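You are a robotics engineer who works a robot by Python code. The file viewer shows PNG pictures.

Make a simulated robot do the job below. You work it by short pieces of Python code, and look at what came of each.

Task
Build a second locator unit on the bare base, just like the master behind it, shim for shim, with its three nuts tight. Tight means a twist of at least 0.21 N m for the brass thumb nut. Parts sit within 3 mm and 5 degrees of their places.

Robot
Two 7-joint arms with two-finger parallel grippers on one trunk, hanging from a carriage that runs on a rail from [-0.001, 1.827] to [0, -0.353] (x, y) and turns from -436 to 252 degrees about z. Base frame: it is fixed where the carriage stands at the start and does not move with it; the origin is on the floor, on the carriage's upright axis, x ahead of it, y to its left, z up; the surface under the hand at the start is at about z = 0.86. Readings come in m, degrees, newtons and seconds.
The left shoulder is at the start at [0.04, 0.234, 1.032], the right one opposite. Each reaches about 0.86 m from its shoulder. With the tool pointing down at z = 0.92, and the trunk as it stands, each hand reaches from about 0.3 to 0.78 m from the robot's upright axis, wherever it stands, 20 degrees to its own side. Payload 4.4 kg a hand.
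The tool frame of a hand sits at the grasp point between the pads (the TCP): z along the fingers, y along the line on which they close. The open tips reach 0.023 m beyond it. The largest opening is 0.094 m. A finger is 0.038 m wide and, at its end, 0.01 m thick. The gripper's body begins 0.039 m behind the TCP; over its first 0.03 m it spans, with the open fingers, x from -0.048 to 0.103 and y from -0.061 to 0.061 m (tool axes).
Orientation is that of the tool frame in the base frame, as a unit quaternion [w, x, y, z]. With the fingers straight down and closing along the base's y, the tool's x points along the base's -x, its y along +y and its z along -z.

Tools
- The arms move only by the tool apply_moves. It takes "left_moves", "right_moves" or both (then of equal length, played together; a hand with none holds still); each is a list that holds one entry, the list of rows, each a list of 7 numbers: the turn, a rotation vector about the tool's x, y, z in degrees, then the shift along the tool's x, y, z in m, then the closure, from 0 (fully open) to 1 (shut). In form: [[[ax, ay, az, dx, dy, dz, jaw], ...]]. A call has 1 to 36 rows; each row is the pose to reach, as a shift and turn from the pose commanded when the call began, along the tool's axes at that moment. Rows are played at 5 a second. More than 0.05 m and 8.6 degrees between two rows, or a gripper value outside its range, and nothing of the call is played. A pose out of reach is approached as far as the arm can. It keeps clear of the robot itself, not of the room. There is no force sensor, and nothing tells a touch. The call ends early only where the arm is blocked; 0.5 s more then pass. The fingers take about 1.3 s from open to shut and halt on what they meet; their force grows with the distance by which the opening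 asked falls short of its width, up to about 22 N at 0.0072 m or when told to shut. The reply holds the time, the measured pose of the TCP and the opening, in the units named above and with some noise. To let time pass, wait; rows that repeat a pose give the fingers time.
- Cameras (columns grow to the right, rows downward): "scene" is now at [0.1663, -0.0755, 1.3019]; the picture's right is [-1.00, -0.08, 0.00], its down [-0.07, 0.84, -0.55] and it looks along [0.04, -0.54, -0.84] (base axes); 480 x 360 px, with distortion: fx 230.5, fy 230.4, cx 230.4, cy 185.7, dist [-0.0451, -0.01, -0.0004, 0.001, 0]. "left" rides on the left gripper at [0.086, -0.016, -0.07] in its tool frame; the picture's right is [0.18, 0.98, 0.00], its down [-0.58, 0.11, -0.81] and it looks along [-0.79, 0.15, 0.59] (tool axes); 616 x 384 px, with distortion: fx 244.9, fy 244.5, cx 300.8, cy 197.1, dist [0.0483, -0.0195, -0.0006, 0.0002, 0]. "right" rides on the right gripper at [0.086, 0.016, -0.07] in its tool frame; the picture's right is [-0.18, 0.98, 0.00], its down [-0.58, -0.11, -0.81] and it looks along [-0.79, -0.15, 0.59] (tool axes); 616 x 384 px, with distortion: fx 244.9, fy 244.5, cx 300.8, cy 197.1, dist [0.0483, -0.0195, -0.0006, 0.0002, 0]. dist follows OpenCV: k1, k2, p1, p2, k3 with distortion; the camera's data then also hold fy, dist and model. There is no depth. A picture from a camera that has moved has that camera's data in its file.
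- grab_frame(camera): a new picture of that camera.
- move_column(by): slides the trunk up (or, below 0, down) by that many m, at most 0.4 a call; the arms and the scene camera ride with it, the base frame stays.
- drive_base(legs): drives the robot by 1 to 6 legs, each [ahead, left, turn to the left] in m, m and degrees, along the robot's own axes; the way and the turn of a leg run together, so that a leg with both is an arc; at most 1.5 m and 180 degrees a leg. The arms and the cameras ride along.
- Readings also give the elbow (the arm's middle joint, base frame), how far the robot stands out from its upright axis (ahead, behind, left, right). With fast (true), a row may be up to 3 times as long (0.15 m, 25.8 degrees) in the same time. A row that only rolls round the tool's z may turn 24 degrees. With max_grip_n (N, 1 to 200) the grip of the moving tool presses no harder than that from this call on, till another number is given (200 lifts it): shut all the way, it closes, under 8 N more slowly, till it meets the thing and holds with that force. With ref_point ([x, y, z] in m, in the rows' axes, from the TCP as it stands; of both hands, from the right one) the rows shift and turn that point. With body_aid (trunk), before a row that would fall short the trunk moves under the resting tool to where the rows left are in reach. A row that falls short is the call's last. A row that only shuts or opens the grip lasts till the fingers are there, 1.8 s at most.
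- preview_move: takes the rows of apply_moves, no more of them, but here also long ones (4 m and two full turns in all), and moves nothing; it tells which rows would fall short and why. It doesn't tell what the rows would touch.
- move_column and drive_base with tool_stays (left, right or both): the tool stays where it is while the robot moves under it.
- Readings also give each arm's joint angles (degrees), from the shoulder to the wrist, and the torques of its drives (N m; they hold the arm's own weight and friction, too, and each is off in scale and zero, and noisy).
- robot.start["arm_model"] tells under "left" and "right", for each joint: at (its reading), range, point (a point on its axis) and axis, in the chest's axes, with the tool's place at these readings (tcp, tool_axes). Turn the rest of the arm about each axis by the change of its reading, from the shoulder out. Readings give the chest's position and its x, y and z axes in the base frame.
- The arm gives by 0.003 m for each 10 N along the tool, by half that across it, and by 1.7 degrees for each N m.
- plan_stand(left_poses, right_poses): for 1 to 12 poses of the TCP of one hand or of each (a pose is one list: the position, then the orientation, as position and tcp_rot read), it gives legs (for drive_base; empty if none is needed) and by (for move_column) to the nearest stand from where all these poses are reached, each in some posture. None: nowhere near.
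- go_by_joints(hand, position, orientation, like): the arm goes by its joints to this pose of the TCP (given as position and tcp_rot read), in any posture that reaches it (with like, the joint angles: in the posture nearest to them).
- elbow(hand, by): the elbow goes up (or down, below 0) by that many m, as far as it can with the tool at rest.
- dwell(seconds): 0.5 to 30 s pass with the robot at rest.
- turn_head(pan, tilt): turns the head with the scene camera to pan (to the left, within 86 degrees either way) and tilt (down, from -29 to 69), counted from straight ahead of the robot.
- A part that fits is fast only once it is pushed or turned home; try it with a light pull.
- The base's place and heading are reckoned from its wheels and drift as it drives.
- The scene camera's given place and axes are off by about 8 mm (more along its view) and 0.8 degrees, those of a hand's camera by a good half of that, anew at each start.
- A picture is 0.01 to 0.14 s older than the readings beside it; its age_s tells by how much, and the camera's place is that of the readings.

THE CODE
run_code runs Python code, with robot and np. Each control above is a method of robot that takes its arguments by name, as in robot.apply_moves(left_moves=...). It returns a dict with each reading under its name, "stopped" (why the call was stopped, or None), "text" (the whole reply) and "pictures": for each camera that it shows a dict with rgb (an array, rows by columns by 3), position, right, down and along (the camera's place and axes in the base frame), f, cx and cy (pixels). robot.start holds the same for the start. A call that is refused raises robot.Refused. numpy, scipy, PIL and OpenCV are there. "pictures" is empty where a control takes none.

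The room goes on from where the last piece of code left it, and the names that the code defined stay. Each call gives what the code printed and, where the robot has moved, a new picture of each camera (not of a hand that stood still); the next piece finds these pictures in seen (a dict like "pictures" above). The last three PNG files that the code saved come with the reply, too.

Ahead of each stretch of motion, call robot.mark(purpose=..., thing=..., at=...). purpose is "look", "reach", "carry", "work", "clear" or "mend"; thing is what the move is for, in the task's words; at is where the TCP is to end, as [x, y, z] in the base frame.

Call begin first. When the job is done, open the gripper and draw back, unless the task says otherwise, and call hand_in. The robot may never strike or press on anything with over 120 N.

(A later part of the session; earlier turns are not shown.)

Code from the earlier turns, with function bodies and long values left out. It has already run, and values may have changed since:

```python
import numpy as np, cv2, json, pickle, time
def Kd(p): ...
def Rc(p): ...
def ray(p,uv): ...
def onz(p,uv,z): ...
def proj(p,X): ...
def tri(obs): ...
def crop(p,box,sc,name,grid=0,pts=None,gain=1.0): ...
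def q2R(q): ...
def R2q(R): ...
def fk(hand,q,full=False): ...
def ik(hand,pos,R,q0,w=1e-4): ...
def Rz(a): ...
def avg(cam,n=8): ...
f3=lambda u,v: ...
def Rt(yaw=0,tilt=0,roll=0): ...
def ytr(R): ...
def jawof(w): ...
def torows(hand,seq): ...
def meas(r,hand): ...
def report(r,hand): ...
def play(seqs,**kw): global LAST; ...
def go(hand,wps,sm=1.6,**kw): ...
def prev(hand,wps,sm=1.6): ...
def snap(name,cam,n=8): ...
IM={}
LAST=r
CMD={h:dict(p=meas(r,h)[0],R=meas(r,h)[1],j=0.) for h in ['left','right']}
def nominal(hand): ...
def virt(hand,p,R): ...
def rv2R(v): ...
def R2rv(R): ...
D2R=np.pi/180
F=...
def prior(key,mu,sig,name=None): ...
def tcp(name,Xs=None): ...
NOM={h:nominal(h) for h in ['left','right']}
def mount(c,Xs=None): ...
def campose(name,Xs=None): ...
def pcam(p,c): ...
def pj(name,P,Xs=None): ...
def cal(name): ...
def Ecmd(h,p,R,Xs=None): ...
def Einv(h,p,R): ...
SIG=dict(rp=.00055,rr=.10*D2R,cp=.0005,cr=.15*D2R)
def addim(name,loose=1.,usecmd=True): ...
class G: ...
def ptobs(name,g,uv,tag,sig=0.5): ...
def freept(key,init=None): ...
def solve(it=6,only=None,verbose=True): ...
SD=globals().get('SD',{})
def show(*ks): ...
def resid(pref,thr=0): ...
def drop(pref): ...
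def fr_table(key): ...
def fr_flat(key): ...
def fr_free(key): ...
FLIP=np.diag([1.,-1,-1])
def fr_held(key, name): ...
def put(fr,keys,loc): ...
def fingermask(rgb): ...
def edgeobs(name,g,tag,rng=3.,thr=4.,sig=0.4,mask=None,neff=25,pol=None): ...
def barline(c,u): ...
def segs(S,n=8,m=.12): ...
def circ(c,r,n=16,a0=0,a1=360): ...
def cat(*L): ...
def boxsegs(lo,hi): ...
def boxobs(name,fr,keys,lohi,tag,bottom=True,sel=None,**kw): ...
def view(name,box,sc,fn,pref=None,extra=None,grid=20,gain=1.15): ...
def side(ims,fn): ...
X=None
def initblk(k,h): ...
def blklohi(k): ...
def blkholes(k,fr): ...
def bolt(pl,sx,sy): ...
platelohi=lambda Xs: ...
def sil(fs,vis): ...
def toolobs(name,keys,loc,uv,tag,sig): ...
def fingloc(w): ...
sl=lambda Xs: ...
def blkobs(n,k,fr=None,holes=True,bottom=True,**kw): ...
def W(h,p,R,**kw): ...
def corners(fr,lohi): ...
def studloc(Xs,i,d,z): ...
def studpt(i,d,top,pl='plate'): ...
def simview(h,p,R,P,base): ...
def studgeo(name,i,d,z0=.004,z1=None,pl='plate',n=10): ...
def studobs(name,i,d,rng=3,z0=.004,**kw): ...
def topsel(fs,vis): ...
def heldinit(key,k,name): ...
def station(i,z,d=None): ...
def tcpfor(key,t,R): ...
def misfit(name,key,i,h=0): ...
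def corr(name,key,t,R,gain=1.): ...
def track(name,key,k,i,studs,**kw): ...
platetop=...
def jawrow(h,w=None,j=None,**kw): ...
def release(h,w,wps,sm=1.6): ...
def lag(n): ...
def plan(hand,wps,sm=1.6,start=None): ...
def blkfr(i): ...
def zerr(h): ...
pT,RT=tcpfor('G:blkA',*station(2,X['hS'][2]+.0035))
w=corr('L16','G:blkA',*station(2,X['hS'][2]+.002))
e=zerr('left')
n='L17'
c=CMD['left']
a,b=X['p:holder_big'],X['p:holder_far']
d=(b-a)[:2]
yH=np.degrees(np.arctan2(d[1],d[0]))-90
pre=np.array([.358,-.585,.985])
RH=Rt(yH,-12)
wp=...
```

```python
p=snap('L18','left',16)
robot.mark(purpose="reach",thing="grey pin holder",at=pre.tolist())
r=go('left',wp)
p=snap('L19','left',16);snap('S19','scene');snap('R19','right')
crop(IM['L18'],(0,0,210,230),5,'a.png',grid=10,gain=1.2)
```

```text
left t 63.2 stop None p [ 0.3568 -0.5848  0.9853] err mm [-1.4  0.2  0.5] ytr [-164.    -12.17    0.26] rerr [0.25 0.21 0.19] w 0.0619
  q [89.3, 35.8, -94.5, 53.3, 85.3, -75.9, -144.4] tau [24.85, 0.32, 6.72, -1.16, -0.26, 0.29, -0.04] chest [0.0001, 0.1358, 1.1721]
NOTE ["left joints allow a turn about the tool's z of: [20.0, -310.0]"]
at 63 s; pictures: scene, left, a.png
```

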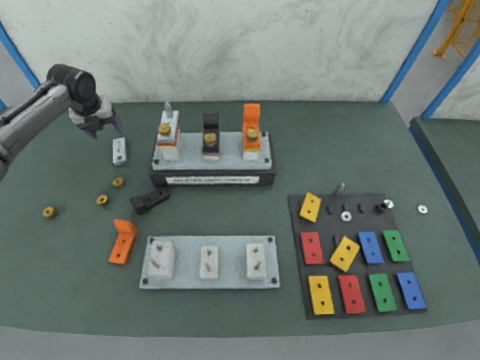

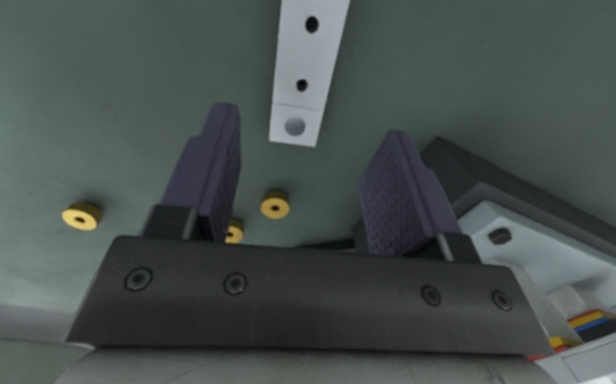

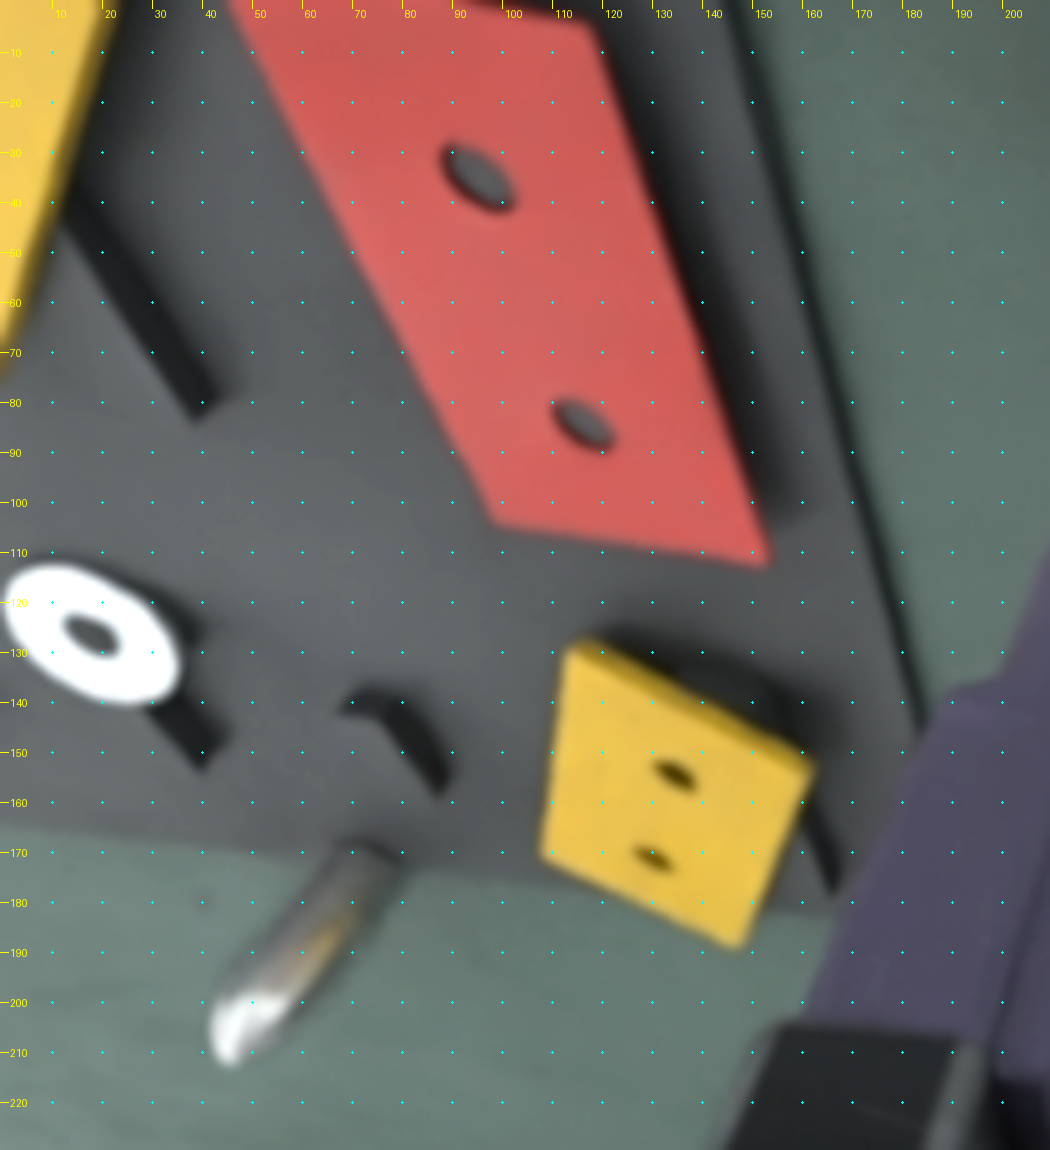

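```python
addim('L18');addim('L19');addim('S19');addim('R19')
del F['cmd:R19']
prior('dM',[.076,.044,.0046],[.003,.002,.001])
for c_,t_ in dict(Y=.004,R=.0012,B=.002,G=.003).items(): prior('t:'+c_,[t_],.0006)
SH=dict(Y3=((330.5,171.5),(327.2,183.3)),Rb=((331,216.8),(335,233.8)),Y2=((378.5,225.3),(371.3,239)),Bb=((402.3,216.2),(409.2,232.7)),Gb=((432,214.5),(439.8,230.3)),Y1=((345,272.3),(350.3,294.5)),Rf=((383.5,271.3),(390,292.7)),Gf=((421,269.3),(429,290.2)),Bf=((455,267),(463,287)))
prior('zrib',[.878],.005)
def shholes(fr): return put(fr,['dB'],lambda Xs:[[-Xs['dB'][2]/2,0,0],[Xs['dB'][2]/2,0,0]])
for k,uv in SH.items():
    a,b=onz(cal('S1'),uv,.881);d=b-a
    X['P:'+k]=np.r_[(a+b)/2,np.arctan2(d[1],d[0]),0,0];sk=k in('Y2','Y3')
    prior('P:'+k,X['P:'+k].copy(),[.02,.02,.02,.2,.1 if sk else .003,.1 if sk else .003])
    F['z:'+k]=dict(keys=['P:'+k,'zrib','t:'+k[0]],f=(lambda k,s:lambda Xs:np.array([Xs['P:'+k][2]-Xs['t:'+k[0]][0]-Xs['zrib'][0]])/s)(k,.003 if sk else .0002),rob=0)
    ptobs('S1',shholes(fr_free('P:'+k)),uv,'h'+k,sig=.6)
ptobs('R1',shholes(fr_free('P:Gb')),[(307.8,54.2),(303.3,28)],'hGb');ptobs('R1',shholes(fr_free('P:Bb')),[(350.8,43),(349.8,14.8)],'hBb')
ptobs('R1',shholes(fr_free('P:Y3')),[(422.5,93.2),(437.2,74.8)],'hY3')
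ptobs('L18',shholes(fr_free('P:Rb')),[(116.2,84.5),(95.2,35)],'hRb');ptobs('L18',shholes(fr_free('P:Y3')),[(130.2,171.3),(134.3,154.5)],'hY3')
def shlohi(k): return lambda Xs:(np.array([-Xs['dM'][0]/2,-Xs['dM'][1]/2,-Xs['t:'+k[0]][0]]),np.array([Xs['dM'][0]/2,Xs['dM'][1]/2,0]))
def shobs(n,k,fr=None,holes=True,**kw):
    fr=fr or fr_free('P:'+k);t,R=fr.f(X);cl=R.T@(campose(n)[0]-t);lo,hi=shlohi(k)(X)
    sgn=[(ax,s) for ax in(0,1) for s in(-1,1)]
    def loc(Xs):
        lo,hi=shlohi(k)(Xs);S=[]
        for ax,s in sgn:
            z=lo[2] if cl[ax]*s>hi[ax] else 0;a=np.zeros(3);a[ax]=s*hi[ax];a[2]=z;b=a.copy();a[1-ax]=lo[1-ax];b[1-ax]=hi[1-ax];S.append([a,b])
        return cat(segs(S,12,.08))
    a=edgeobs(n,put(fr,['dM','t:'+k[0]],loc),k,**kw)
    if holes: edgeobs(n,put(fr,['dB','dM'],lambda Xs:cat(*[circ([s*Xs['dB'][2]/2,0,0],Xs['dM'][2],12) for s in(-1,1)])),k+'h',rng=min(kw.get('rng',2),2.),neff=10,mask=kw.get('mask'))
    return a
solve(4)
for rg in [3,2]:
    for k in SH:
        for n in ['S1','S2']: shobs(n,k,holes=False,rng=min(rg,2.5))
    for k in ['Gb','Bb','Y2','Y3','Rb']: shobs('R1',k,rng=rg,holes=False)
    for k in ['Rb','Y3']:
        for n in ['L16','L17','L18']: shobs(n,k,rng=rg,holes=False)
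    n='L18';platetop(n,rng=rg,mask=lambda u,v:u<240 or (u>335 and u<365) or (u>450 and u<495 and v>100))
    edgeobs(n,studgeo(n,1,0,.028,.068),'stud10',rng=rg,neff=12);edgeobs(n,studgeo(n,2,0,.045,.08),'stud20',rng=rg,neff=10)
    solve(4)
show('dM','zrib','M:right','B:right','B:left','B:scene',*['t:'+c for c in 'YRBG'])
for k in SH: print(k,X['P:'+k][:3],np.round(np.degrees(X['P:'+k][3:]),1),np.round(SD['P:'+k][:3]*1000,1))
resid('ed',.6)
```

```text
cost 673.5 it 3 n 435
cost 877.1 it 3 n 435
cost 850.2 it 3 n 435
dM [79.5  43.24  4.6 ] sd [0.18 0.15 1.  ]
zrib [873.83] sd [0.63]
M:right [ 1.08 -3.86 -2.23 -3.38 -7.99 -3.02] sd [0.24 0.17 0.45 1.84 1.74 1.19]
B:right [135.85] sd [51.34]
B:left [404.5] sd [33.69]
B:scene [-3.41] sd [25.35]
t:Y [3.93] sd [0.28]
t:R [0.94] sd [0.2]
t:B [1.31] sd [0.28]
t:G [2.32] sd [0.28]
Y3 [-0.218  -0.3832  0.8752] [63.6 -4.1 -8.9] [0.4 0.5 0.6]
Rb [-0.1991 -0.2709  0.8748] [89.9 -0.  -0.1] [0.3 0.4 0.6]
Y2 [-0.2783 -0.254   0.8779] [49.2 -0.1  1.1] [0.4 0.4 0.7]
Bb [-0.3485 -0.2692  0.8751] [90.  -0.1 -0. ] [0.5 0.5 0.7]
Gb [-0.4155 -0.2713  0.8762] [90. -0. -0.] [0.6 0.5 0.7]
Y1 [-0.1995 -0.1623  0.8778] [90.3  0.  -0. ] [0.4 0.4 0.7]
Rf [-0.2712 -0.1627  0.8748] [90.1 -0.   0. ] [0.5 0.4 0.7]
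Gf [-0.344  -0.1629  0.8762] [90.3  0.  -0. ] [0.6 0.4 0.7]
Bf [-0.4155 -0.1628  0.8751] [90.1  0.   0. ] [0.7 0.5 0.7]
ed:L10:stud00 ('n', 16, 'rms', 0.77, 'med', 0.44)
ed:L14:stud10 ('n', 15, 'rms', 0.63, 'med', 0.28)
ed:L17:stud20 ('n', 14, 'rms', 0.74, 'med', 0.48)
ed:L18:stud20 ('n', 20, 'rms', 0.63, 'med', 0.44)
at 63 s; pictures: none, as the robot has not moved
```

```python
for q4 in [2,10,144]:
    pp,R,pts,ax=fk('right',[0,0,0,q4,0,0,0],True);print(q4,np.linalg.norm(pts[5]-pts[1]))
print(LAST['right_position'],CMD['right'])
y1=X['P:Y1'][:3]
for dy,dz in [(0,.1),(0,.05),(-.03,.08)]:
    prev('right',[dict(p=y1+[0,dy,dz],R=Rt(0),w=.056),dict(p=y1+[0,0,.017],v=.02)])
```

```text
2 0.701028987598133
10 0.7028407625169097
144 0.27969133125095014
[-0.4003, -0.1933, 1.218] {'p': array([-0.3995, -0.1923,  1.217 ]), 'R': array([[ 0.0198,  0.9998, -0.0028],
       [ 0.9998, -0.0198,  0.    ],
       [-0.    , -0.0028, -1.    ]]), 'j': 0.0}
14 rows right hand would fall short: row 7, 8, 9, 10, 11, 12, 13, 14 (row 7: joint 4 at its end (1 is at the shoulder); short by 0.029 m and 0.0 degrees; another posture of the arm reaches the last pose; with body_aid the robot looks for a place from which the rows are in reach)
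13 rows right hand would fall short: row 7, 8, 9, 10, 11 (row 7: joint 4 at its end (1 is at the shoulder); short by 0.011 m and 0.0 degrees; another posture of the arm reaches the last pose; with body_aid the robot looks for a place from which the rows are in reach)
14 rows every row is in reach
at 63 s; pictures: scene
```

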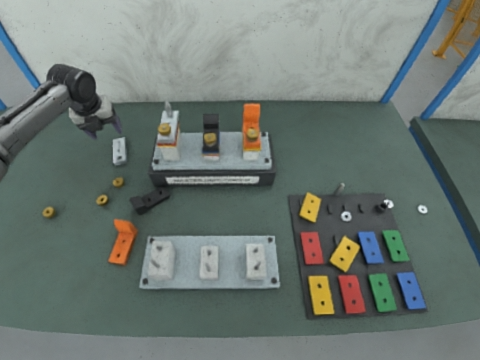

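```python
def newepoch(h,tag):
    X['E:'+tag]=X['E:'+h].copy();prior('E:'+tag,np.zeros(6),np.r_[[.001]*3,[.15*D2R]*3])
    for k in [k for k in F if k.startswith('cmd:') and 'E:'+h in F[k]['keys']]:
        n=k[4:]
        def g(Xs,n=n):
            t,R=tcp(n,Xs);a,b=Ecmd(tag,IM[n]['cmd']['p'],IM[n]['cmd']['R'],Xs); return np.r_[(t-a)/SIG['cp'],R2rv(R@b.T)/SIG['cr']]
        F[k]=dict(keys=['T:'+n,'E:'+tag],f=g,rob=0)
    X['E:'+h][:]=0
robot.mark(purpose="reach",thing="yellow shim",at=[-0.2,-0.162,0.895])
r=robot.move_column(by=0.09,tool_stays='both');print(r['text']);LAST=r
newepoch('left','left0')
for h in ['left','right']:
    p=robot.grab_frame(camera=h)['pictures'][h];mt,mR=NOM[h];Rr=Rc(p)@mR.T;tr=p['position']-Rr@mt;t,R=meas(r,h)
    print(h,(t-CMD[h]['p'])*1000,(tr-CMD[h]['p'])*1000,ytr(R),ytr(Rr),ytr(CMD[h]['R']))
```

```text
time: 65.2
left_position: [0.3565, -0.5852, 0.9852]
left_tcp_rot: [0.063, 0.795, -0.598, 0.086]
left_gripper_width: 0.0619
left_joint angles: [81.8, 33.4, -95.5, 48.6, 84.3, -67.8, -145.4]
left_joint torques: [25.35, 1.3, 6.25, -1.03, -0.18, 0.13, -0.03]
left_elbow: [0.4048, -0.2362, 1.2115]
right_position: [-0.4005, -0.1931, 1.2178]
right_tcp_rot: [-0.001, 0.714, 0.7, -0.001]
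right_gripper_width: 0.0938
right_joint angles: [157.8, 81.4, -139.6, 129.7, 107.7, -98.4, 45.6]
right_joint torques: [9.6, -14.46, 6.57, -1.52, 0.03, -0.03, 0.0]
right_elbow: [-0.6042, 0.053, 1.3227]
trunk travel left (down, up): [-0.4, 0.37]
robot x, y, heading: [0.0003, 0.1343, -91.0]
stands out: [0.803, 0.094, 0.481, 0.677]
chest position: [-0.0008, 0.1347, 1.2606]
chest axes: [[-0.0193, -0.9998, -0.0001], [0.9998, -0.0193, 0.0], [0.0, -0.0001, 1.0]]
head pan, tilt: [0.1, 58.1]
left [-1.659  -0.2089  0.3874] [ 0.1192 -0.8903  0.6177] [-163.9179  -12.2324    0.1573] [-164.0353  -12.2951    0.2288] [-163.7985  -11.9685   -0.0327]
right [-1.  -0.8  0.8] [ 0.5708 -1.1199  0.9003] [-1.1345  0.0016  0.1621] [-1.1024 -0.048  -0.0993] [-1.1345  0.0016  0.1621]
at 65 s; pictures: scene
```

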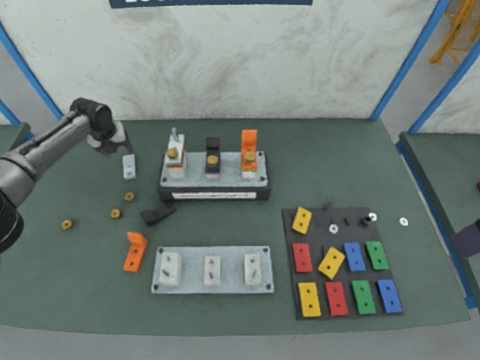

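```python
CMD['right']=dict(p=np.array([-0.4001,-0.1932,1.2177]),R=Rt(-1.12,0,.03),j=0.)
X['E:left'][:]=X['E:left0'];prior('E:left',X['E:left0'].copy(),np.r_[[.001]*3,[.2*D2R]*3])
y1=X['P:Y1'][:3].copy();pre=y1+[0,0,.075]
wp=[dict(p=pre+[-.02,-.01,.05],R=Rt(.3),w=.056,v=.045),dict(p=pre,v=.025)]
prev('right',wp)
robot.mark(purpose="reach",thing="yellow shim",at=(y1+[0,0,.017]).tolist())
r=go('right',wp)
n='R20';p=snap(n,'right',16);addim(n)
for rg in [4,2]:
    for k in ['Y1','Rf','Rb','Y2','Gf']: shobs(n,k,rng=rg)
    platetop(n,rng=rg,mask=lambda u,v:u>400)
    solve(4)
show('M:right','dM','P:Y1','zrib','E:right','t:Y');resid('ed:'+n);print(lag(n))
view(n,(0,0,616,260),2.6,'a.png')
```

```text
11 rows every row is in reach
right t 68.0 stop None p [-0.1998 -0.1616  0.9536] err mm [-0.3  0.7  0.8] ytr [0.49 0.24 0.08] rerr [ 0.08 -0.24 -0.19] w 0.0559
  q [90.1, 47.4, -124.0, 139.9, 62.6, -69.0, 96.2] tau [16.01, 0.57, 5.17, 3.35, 0.07, 0.06, -0.04] chest [0.0, 0.135, 1.2626]
NOTE ["right joints allow a turn about the tool's z of: [80.0, -280.0]"]
cost 943.8 it 3 n 447
cost 938.7 it 3 n 447
M:right [ 1.08 -3.91 -2.33 -2.56 -7.19 -2.58] sd [0.23 0.14 0.44 1.35 1.25 0.94]
dM [79.65 43.46  4.42] sd [0.15 0.12 0.06]
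P:Y1 [-199.52 -162.41  878.37 1572.2    -1.84   -0.13] sd [0.23 0.3  0.53 2.76 2.61 2.9 ]
zrib [874.25] sd [0.52]
E:right [ 0.67  0.31  0.4  -2.09  0.79 -0.63] sd [0.53 0.59 0.57 1.72 1.66 2.15]
t:Y [3.96] sd [0.2]
ed:R20:Y1 ('n', 48, 'rms', 0.19, 'med', 0.14)
ed:R20:Y1h ('n', 24, 'rms', 0.32, 'med', 0.16)
ed:R20:Rf ('n', 39, 'rms', 0.14, 'med', 0.09)
ed:R20:Rfh ('n', 24, 'rms', 0.22, 'med', 0.11)
ed:R20:Rb ('n', 48, 'rms', 0.2, 'med', 0.16)
ed:R20:Rbh ('n', 24, 'rms', 0.23, 'med', 0.16)
ed:R20:Y2 [0.06 0.03 0.23 0.12 0.32 0.13 0.13 0.02 0.11]
ed:R20:Gf ('n', 48, 'rms', 1.0, 'med', 0.23)
ed:R20:Gfh ('n', 24, 'rms', 0.27, 'med', 0.19)
ed:R20:plate ('n', 29, 'rms', 0.49, 'med', 0.21)
(array([0.17, 0.08, 0.1 ]), array([-0.09,  0.01,  0.14]))
at 68 s; pictures: scene, right, a.png
```

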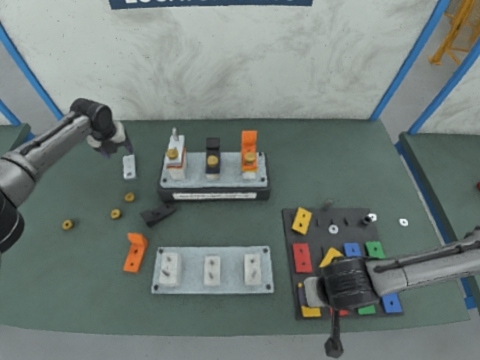

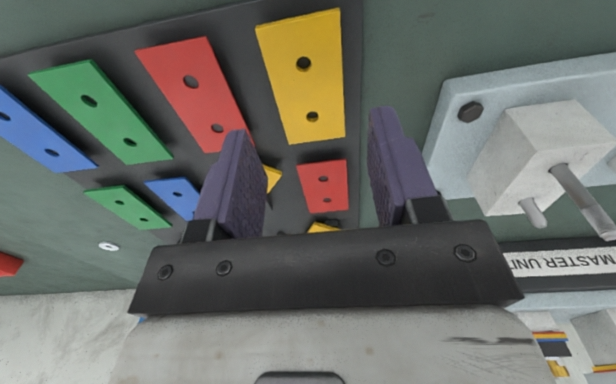

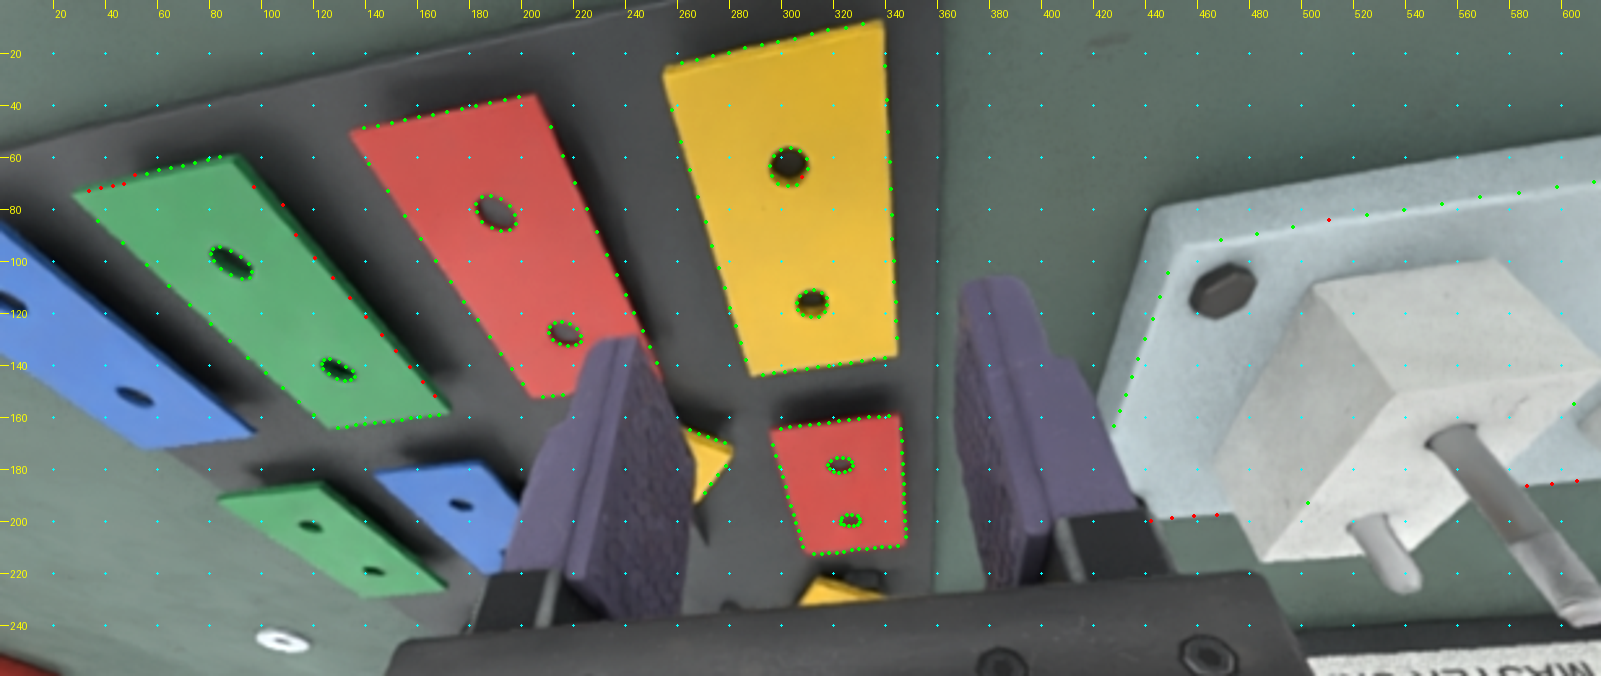

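```python
drop('ed:R20:plate');drop('ed:R20:Gf')
n='R20'
for rg in [3,2]:
    for k in ['Gb','Bb']: shobs(n,k,rng=rg)
    edgeobs(n,studgeo(n,2,0,.045,.08),'stud20',rng=rg,neff=10);edgeobs(n,studgeo(n,2,1,.043,.056,n=5),'stud21',rng=rg,neff=6)
    solve(3,verbose=False)
def shgrasp(k,below=.003):
    t,R=fr_free('P:'+k).f(X);Rg=R@FLIP;return t+R[:,2]*(.023-below-X['t:'+k[0]][0]),Rg
g,Rg=shgrasp('Y1');Rg=Rt(ytr(Rg)[0]);print(g,ytr(Rg))
r=go('right',[W('right',g+[0,0,.012],Rg,v=.025),W('right',g,Rg,v=.01)],sm=1.2)
n='R21';p=snap(n,'right',16);addim(n)
for rg in [4,2]:
    for k in ['Y1','Rf','Rb']: shobs(n,k,rng=rg)
    solve(3,verbose=False)
resid('ed:'+n);print(lag(n));t,R=tcp(n);print(R.T@(X['P:Y1'][:3]-t));show('M:right','zrib')
r=jawrow('right',j=1.)
```

```text
[-0.1994 -0.1624  0.8946] [ 0.0993 -0.      0.    ]
right t 69.6 stop None p [-0.2    -0.1642  0.8938] err mm [ 0.1 -1.4 -0.6] ytr [0.41 0.24 0.08] rerr [ 0.11 -0.38 -0.27] w 0.0559
  q [81.7, 45.8, -125.2, 133.7, 54.8, -66.3, 95.9] tau [14.57, -0.18, 4.44, 3.6, -0.11, 0.1, -0.01] chest [0.0, 0.1351, 1.2622]
NOTE ["right joints allow a turn about the tool's z of: [90.0, -280.0]"]
ed:R21:Y1 ('n', 48, 'rms', 0.17, 'med', 0.08)
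ed:R21:Y1h ('n', 24, 'rms', 0.24, 'med', 0.17)
ed:R21:Rf ('n', 31, 'rms', 0.34, 'med', 0.2)
ed:R21:Rfh ('n', 19, 'rms', 0.34, 'med', 0.23)
ed:R21:Rb ('n', 14, 'rms', 0.18, 'med', 0.16)
(array([ 0.08, -0.44, -0.38]), array([-0.09,  0.07,  0.21]))
[ 0.001  -0.0001  0.0154]
M:right [ 1.17 -3.98 -2.27 -3.25 -6.28 -2.25] sd [0.22 0.13 0.44 1.24 1.18 0.94]
zrib [874.45] sd [0.51]
right t 70.8 stop None p [-0.1998 -0.1624  0.8947] err mm [0.3 0.4 0.3] ytr [ 0.32 -0.08  0.08] rerr [ 0.11 -0.06 -0.19] w 0.0434
  q [81.7, 45.8, -125.0, 133.7, 55.3, -66.4, 95.8] tau [15.61, 0.97, 4.61, 3.88, -0.05, -0.04, 0.03] chest [0.0, 0.1353, 1.2622]
NOTE ["right joints allow a turn about the tool's z of: [90.0, -280.0]"]
at 71 s; pictures: scene, right
```

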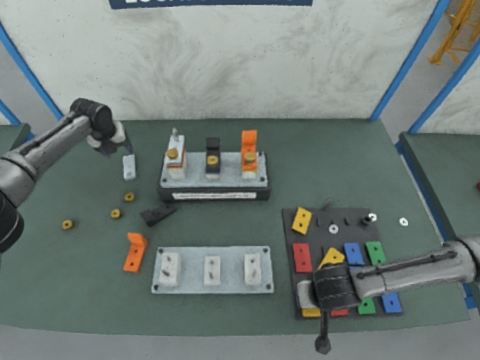

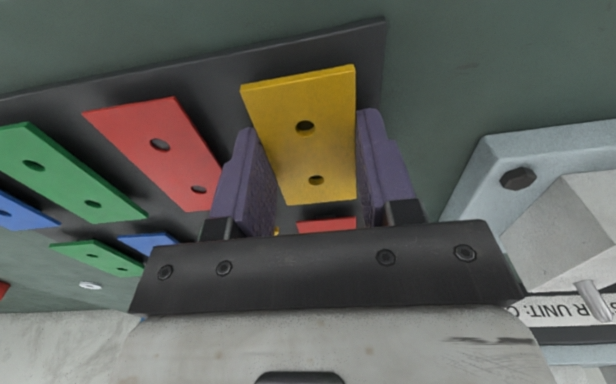

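```python
def heldfrom(key,fr,name):
    t,R=tcp(name);a,b=fr.f(X)
    if (R.T@b)[0,0]<0: b=b@Rz(180)
    X[key]=np.r_[R.T@(a-t),R2rv(R.T@b@FLIP)];X[key][1]=0;X[key][5]=0
    prior(key,X[key].copy(),[.002,.0003,.001,.015,.02,.004])
heldfrom('G:Y1',fr_free('P:Y1'),'R21');show('G:Y1')
def level(R): return Rt(ytr(R)[0])
pT,RT=tcpfor('G:Y1',*station(0,X['hS'][0]+.0035+X['t:Y'][0]));RT=level(RT);c=CMD['right'];print(pT,ytr(RT))
wp=[dict(p=c['p']+[0,0,.03],v=.02),dict(p=[-.125,-.215,1.02],v=.04),dict(p=[.11,-.232,1.035],v=.045),W('right',pT+[0,0,.022],RT,v=.03),W('right',pT,RT,v=.012)]
prev('right',wp)
robot.mark(purpose="carry",thing="yellow shim",at=(pT-[0,0,.049]).tolist())
r=go('right',wp)
n='R22';p=snap(n,'right',16);addim(n)
for i,k in enumerate(['blkB','blkC','blkA']):
    prior('Q:'+k,[0,0,0],[.0004,.0004,.012])
def stfr(i,key):
    fr=blkfr(i)
    def f(Xs):
        t,R=fr.f(Xs);q=Xs[key];return t+np.array([q[0],q[1],0]),R@rv2R([0,0,q[2]])
    return G(fr.keys+[key],f)
view(n,(0,0,616,260),2.6,'a.png',extra=np.r_[corners(stfr(0,'Q:blkB'),blklohi('blkB')),corners(stfr(1,'Q:blkC'),blklohi('blkC')),[studpt(i,d,1).f(X)[0] for i in(0,1) for d in(0,1)],corners(fr_held('G:Y1',n),shlohi('Y1'))])
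```

```text
G:Y1 [ 1.02  0.   15.44 -2.22  4.47  0.  ] sd [ 0.  0.  0. -0.  0.  0.]
[ 0.1556 -0.2332  1.0078] [ 0.121 -0.     0.   ]
16 rows every row is in reach
right t 74.5 stop None p [ 0.1548 -0.232   1.0087] err mm [-0.   1.5  0.6] ytr [ 0.32 -0.08  0.08] rerr [ 0.14 -0.16 -0.22] w 0.0434
  q [90.1, -8.1, -103.9, 94.9, 89.1, -76.2, 101.7] tau [19.7, -0.25, 8.3, 0.44, -0.03, 0.02, 0.02] chest [0.0008, 0.136, 1.257]
NOTE ["right joints allow a turn about the tool's z of: [70.0, -270.0]"]
at 74 s; pictures: scene, right, a.png
```

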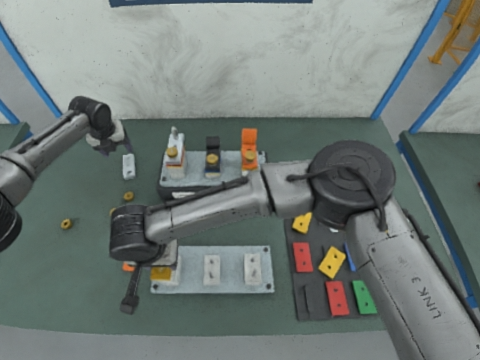

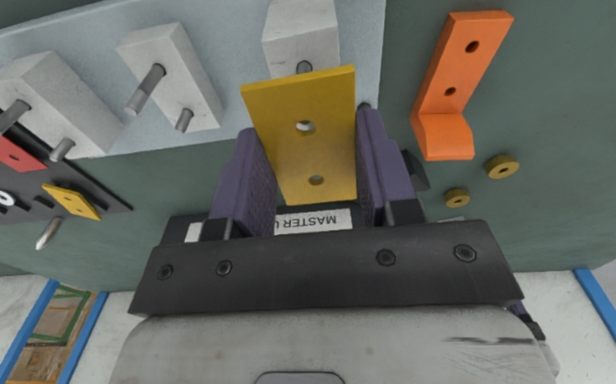

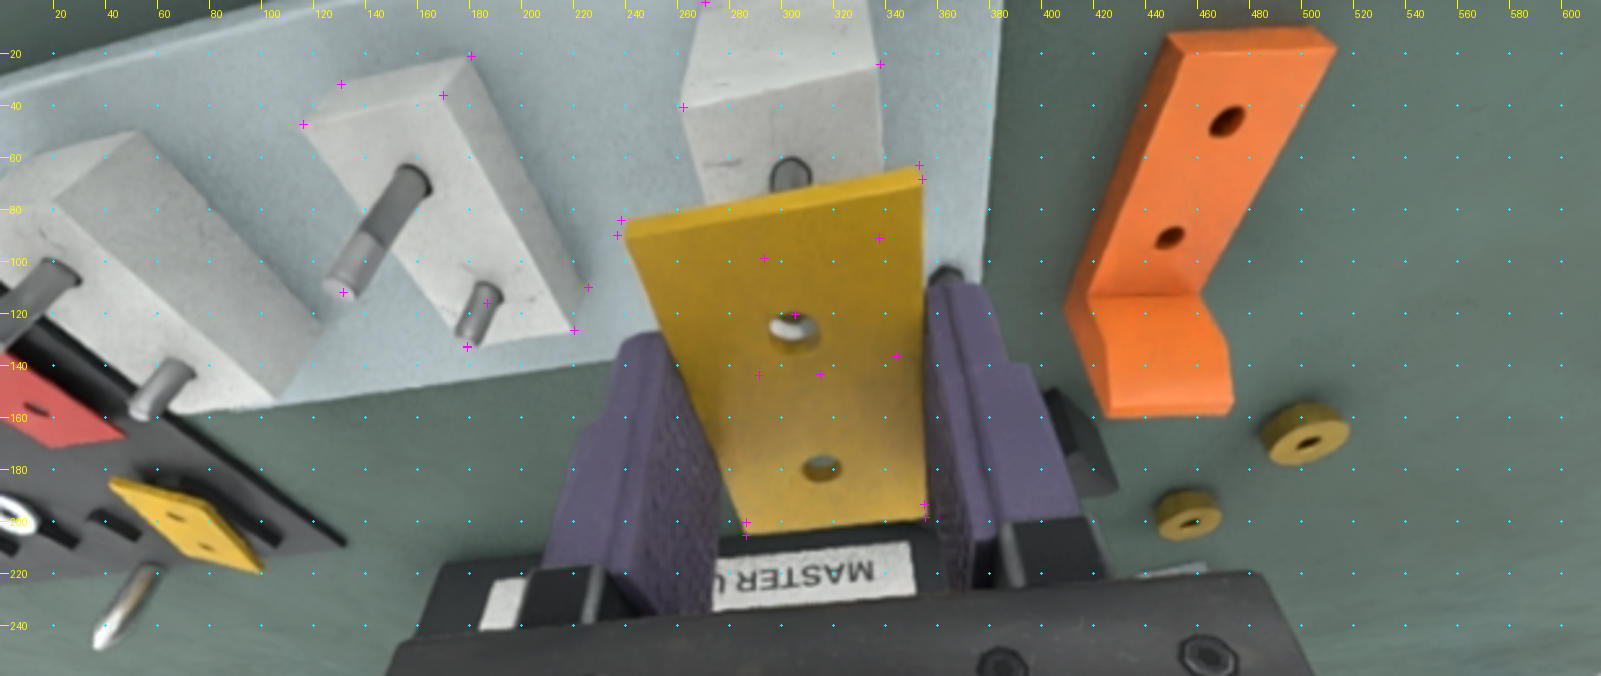

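```python
OCC=[]
_edgeobs0=edgeobs
def hidden(name,P,skip):
    o=campose(name)[0];hid=np.zeros(len(P),bool)
    for tag,t,R,lo,hi,m in OCC:
        if tag in skip: continue
        a=(o-t)@R;d=(P-o)@R;d=np.where(np.abs(d)<1e-9,1e-9,d);t1=(lo-m-a)/d;t2=(hi+m-a)/d
        tn=np.minimum(t1,t2).max(1);tf=np.maximum(t1,t2).min(1);hid|=(tn<tf)&(tn<1-.003/np.linalg.norm(d,axis=1))&(tf>0)
    return hid
def edgeobs(name,g,tag,**kw):
    if OCC:
        P=g.f(X);N=len(P)//2;vis=~hidden(name,P[:N],(tag,tag[:-1]) if tag.endswith('h') else (tag,));idx=np.r_[np.where(vis)[0],N+np.where(vis)[0]]
        if vis.sum()<3: F.pop('ed:%s:%s'%(name,tag),None);return 0
        g0=g;g=G(g0.keys,lambda Xs:g0.f(Xs)[idx])
    return _edgeobs0(name,g,tag,**kw)
BLK=['blkB','blkC','blkA'];STACK={0:[],1:[],2:[]};TOPBOX={}
def thick(k): return X['t:'+k[0]][0] if k[0] in 'YRBG' and len(k)==2 else THK[k]
THK={}
def level_of(i): return X['h:'+BLK[i]][0]+sum(thick(k) for k in STACK[i])
def setocc(n,held=()):
    OCC.clear()
    for i,k in enumerate(BLK):
        t,R=stfr(i,'Q:'+k).f(X);lo,hi=blklohi(k)(X);OCC.append((k,t,R,lo,hi,.001))
        if STACK[i]: OCC.append(('stack%d'%i,t,R,np.array([-.04,-.022,hi[2]]),np.array([.04,.022,level_of(i)]),.0015))
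        for lo_,hi_ in TOPBOX.get(i,[]): OCC.append(('top%d'%i,t,R,np.array(lo_),np.array(hi_),.0015))
        for d in(0,1):
            c=studpt(i,d,0).f(X)[0];OCC.append(('stud%d%d'%(i,d),c,np.eye(3),np.array([-.0035,-.0035,level_of(i)]),np.array([.0035,.0035,X['hS'][i+3*d]]),.0012))
    h=IM[n]['cam']
    if h!='scene':
        t,R=tcp(n);w=IM[n]['r'][h+'_gripper_width']/2
        for s in(-1,1): OCC.append(('finger',t,R,np.array([-.019,min(s*w,s*(w+.012)),-.04]),np.array([.019,max(s*w,s*(w+.012)),.023]),.0008))
    for tag,fr,lohi in held:
        t,R=fr.f(X);lo,hi=lohi(X);OCC.append((tag,t,R,lo,hi,.001))
def refobs(n,rg,blocks=True):
    for i in range(3):
        z=level_of(i)
        for d in(0,1):
            z1=X['hS'][i+3*d]-(.003 if d==0 else .006)
            if z1-z>.006: edgeobs(n,studgeo(n,i,d,z+.003,z1,n=14 if d==0 else 6),'stud%d%d'%(i,d),rng=rg,neff=8 if d==0 else 4)
        if blocks:
            a=boxobs(n,stfr(i,'Q:'+BLK[i]),['dB','h:'+BLK[i],'o:'+BLK[i]],blklohi(BLK[i]),BLK[i],rng=rg,sel=sil,neff=8)
    t,R=fr_flat('P:plate').f(X);cl=R.T@(campose(n)[0]-t)
    def loc(Xs):
        a,b=Xs['dP'][:2]/2;L=[]
        if cl[1]>-b: L.append(segs([[[-a,-b,0],[a,-b,0]]],40,.03))
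        if cl[0]<a-.003: L.append(segs([[[a,-b,0],[a,b,0]]],16,.06))
        if cl[0]>-a+.003: L.append(segs([[[-a,-b,0],[-a,b,0]]],16,.06))
        return cat(*L)
    edgeobs(n,put(fr_flat('P:plate'),['dP'],loc),'plate',rng=rg,neff=15)
def hoverfit(n,k,key,i,full=True,rgs=(4,2.5,2)):
    for rg in rgs:
        fr=fr_held(key,n);setocc(n,[(k,fr,shlohi(k))]);refobs(n,rg);OCC[:]=[o for o in OCC if o[0].startswith('stud') and LASTDOWN]
        shobs(n,k,fr=fr,rng=rg,holes=not LASTDOWN);OCC.clear()
        solve(3,only=None if full and rg==rgs[-1] else ['T:'+n,key],verbose=False)
    show(key);misfit(n,key,i,-X['t:'+k[0]][0]);print('lag',lag(n))
LASTDOWN=False
hoverfit('R22','Y1','G:Y1',0);resid('ed:R22');show('M:right','Q:blkB','Q:blkC','P:plate','dS','hS','E:right')
view('R22',(0,0,420,230),3.8,'a.png',extra=[studpt(0,0,1).f(X)[0]])
```

```text
G:Y1 [ 0.15  0.17 16.3  -3.57 -6.93  0.8 ] sd [0.3  0.09 0.45 6.7  3.92 2.2 ]
hole - pin tip (mm): [[0.16, 0.43, 2.49], [0.2, 0.35, 27.0]] tilt [-0.13  0.36]
lag (array([-0.13,  0.41,  0.19]), array([ 0.03,  0.07, -0.02]))
ed:R22:blkB ('n', 16, 'rms', 0.28, 'med', 0.18)
ed:R22:stud10 ('n', 28, 'rms', 0.36, 'med', 0.2)
ed:R22:stud11 [-0.37  0.12  0.14  0.09  0.18  0.22  0.19  0.12  0.15  0.15  0.07  0.24]
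ed:R22:blkC ('n', 34, 'rms', 0.63, 'med', 0.26)
ed:R22:stud20 ('n', 13, 'rms', 0.15, 'med', 0.11)
ed:R22:stud21 [-0.13 -0.02 -0.07  0.13  0.11  0.64 -0.11 -0.12 -0.05  0.13 -0.43 -1.21]
ed:R22:blkA ('n', 28, 'rms', 0.38, 'med', 0.24)
ed:R22:plate ('n', 31, 'rms', 0.26, 'med', 0.22)
ed:R22:Y1 ('n', 46, 'rms', 0.3, 'med', 0.08)
ed:R22:Y1h ('n', 24, 'rms', 0.52, 'med', 0.14)
M:right [ 1.29 -3.96 -2.41 -4.19 -6.15 -1.73] sd [0.22 0.11 0.41 1.1  0.96 0.82]
Q:blkB [-0.04 -0.09  1.82] sd [0.26 0.25 8.81]
Q:blkC [-0.17 -0.31  1.68] sd [0.23 0.18 7.55]
P:plate [  50.64 -241.48  878.5     2.02] sd [0.14 0.23 0.45 0.61]
dS [104.87  27.06  -8.86   3.81   4.02   0.01] sd [0.08 0.15 0.15 0.01 0.02 0.07]
hS [106.74  74.51  87.38  82.45  49.92  62.08] sd [0.61 0.64 1.48 1.27 1.22 2.78]
E:right [ 0.94  0.6   0.21 -4.09  0.91  2.27] sd [0.34 0.33 0.35 1.2  1.02 1.38]
at 74 s; pictures: a.png
```

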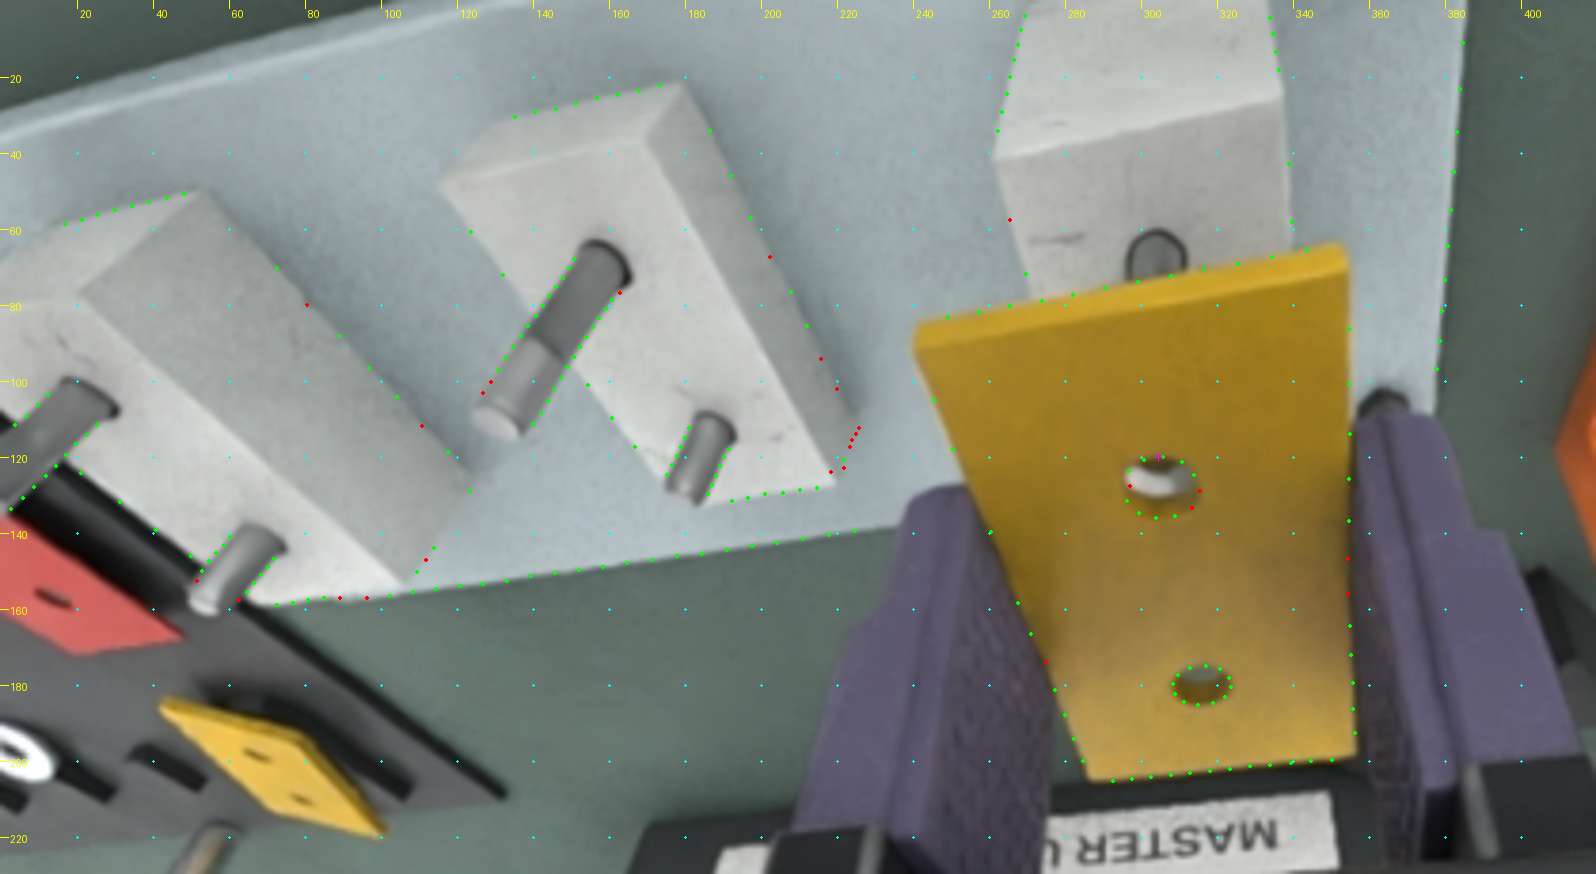

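```python
ptobs('R22',studpt(1,0,1),(130.5,110),'st10',sig=.6);ptobs('R22',studpt(1,1,1),(178.8,130.5),'st11',sig=.8);ptobs('R22',studpt(2,1,1),(53.3,158.5),'st21',sig=.8)
ptobs('L12',studpt(2,0,1),(24.3,64),'st20',sig=.8)
solve(3,verbose=False);show('hS');misfit('R22','G:Y1',0,-X['t:Y'][0])
def thread(h,n,key,i,tk,zfinal,gain=.8,extra=0.):
    """from the hover in picture n: correct, pass the stud tip, check, and go down till the thing's underside is at zfinal (above the plate)"""
    t,R=fr_held(key,n).f(X);hole=t+R@np.array([X['dB'][2]/2,0,-tk]);tip=studpt(i,0,1).f(X)[0];d=tip-hole
    t2,R2=station(i,0);dyaw=np.arctan2(R2[1,0],R2[0,0])-np.arctan2(R[1,0],R[0,0]);c=CMD[h]
    Rn=rv2R([0,0,dyaw])@c['R'] if abs(dyaw)>.5*D2R else c['R']
    p1=c['p']+np.r_[gain*d[:2],min(0,d[2]+.0015)]
    if Rn is not c['R']: p1=p1+(np.eye(3)-rv2R([0,0,dyaw]))@(hole-tcp(n)[0])
    p2=np.r_[p1[:2],c['p'][2]+d[2]-.0055];pf=np.r_[p1[:2],c['p'][2]+X['P:plate'][2]+zfinal-hole[2]]
    go(h,[dict(p=p1,R=Rn,v=.002),dict(p=p2,v=.003)],sm=.6);e=zerr(h);print('entry lag',e*1000)
    if e[2]>.002: print('BLOCKED?');return False
    go(h,[dict(p=pf+[0,0,.008],v=.009),dict(p=pf,v=.005)],sm=1.);print('seat lag',zerr(h)*1000);return True
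ok=thread('right','R22','G:Y1',0,X['t:Y'][0],level_of(0)+.0008)
n='R23';p=snap(n,'right',16);addim(n,usecmd=False)
X['G:Y1b']=X['G:Y1'].copy();prior('G:Y1b',X['G:Y1'].copy(),[.001,.0003,.002,.02,.03,.005])
LASTDOWN=True;hoverfit(n,'Y1','G:Y1b',0);LASTDOWN=False;print(level_of(0)-X['hS'][0]);resid('ed:'+n)
view(n,(0,0,420,230),3.8,'a.png')
```

```text
hS [106.61  73.85  87.82  82.35  48.58  60.42] sd [0.61 0.45 0.41 1.27 0.78 0.71]
hole - pin tip (mm): [[0.12, 0.38, 2.69], [0.16, 0.3, 27.16]] tilt [-0.14  0.34]
right t 75.7 stop None p [ 0.1556 -0.233   0.9995] err mm [ 0.9  0.8 -0.4] ytr [ 0.32 -0.08  0.08] rerr [ 0.14 -0.16 -0.22] w 0.0434
  q [89.4, -8.0, -104.6, 94.7, 88.3, -75.7, 101.7] tau [19.98, -0.49, 8.13, -0.04, -0.02, -0.05, 0.06] chest [0.0009, 0.1359, 1.257]
NOTE ["right joints allow a turn about the tool's z of: [70.0, -270.0]"]
entry lag [ 0.1039 -0.1058  0.3108]
right t 77.3 stop None p [ 0.156  -0.2332  0.9607] err mm [1.3 0.6 1.6] ytr [ 0.32 -0.08  0.08] rerr [ 0.14 -0.16 -0.22] w 0.0434
  q [85.5, -8.8, -107.6, 92.5, 84.8, -73.5, 101.3] tau [18.6, -0.95, 7.14, 0.66, -0.13, 0.15, -0.04] chest [0.0008, 0.1359, 1.2571]
NOTE ["right joints allow a turn about the tool's z of: [70.0, -270.0]"]
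seat lag [0.6594 0.0822 2.1338]
G:Y1b [ 0.09  0.12 16.46 -4.63 -7.25  0.48] sd [0.29 0.1  0.46 8.63 5.1  2.44]
hole - pin tip (mm): [[-0.13, -0.04, -45.46], [-0.06, -0.13, -21.03]] tilt [-0.14  0.3 ]
lag (array([-0.22,  0.56,  1.23]), array([0.11, 0.14, 0.01]))
-0.04685992688629951
ed:R23:stud00 ('n', 28, 'rms', 0.8, 'med', 0.63)
ed:R23:stud01 [-0.2   0.04  0.38  0.51  0.14]
ed:R23:blkB ('n', 22, 'rms', 0.16, 'med', 0.08)
ed:R23:stud10 ('n', 28, 'rms', 0.36, 'med', 0.23)
ed:R23:stud11 [-0.83 -0.15 -0.09 -0.03  0.15  0.18  0.27  0.05 -0.06 -0.22  0.11  0.1 ]
ed:R23:blkC ('n', 41, 'rms', 0.41, 'med', 0.27)
ed:R23:stud21 [-0.24 -0.19 -0.08  0.2  -0.69 -0.24  0.33  0.02  0.19 -0.34 -1.53 -0.07]
ed:R23:blkA ('n', 19, 'rms', 0.37, 'med', 0.23)
ed:R23:plate ('n', 28, 'rms', 0.26, 'med', 0.24)
ed:R23:Y1 ('n', 40, 'rms', 0.32, 'med', 0.15)
at 77 s; pictures: scene, right, a.png
```

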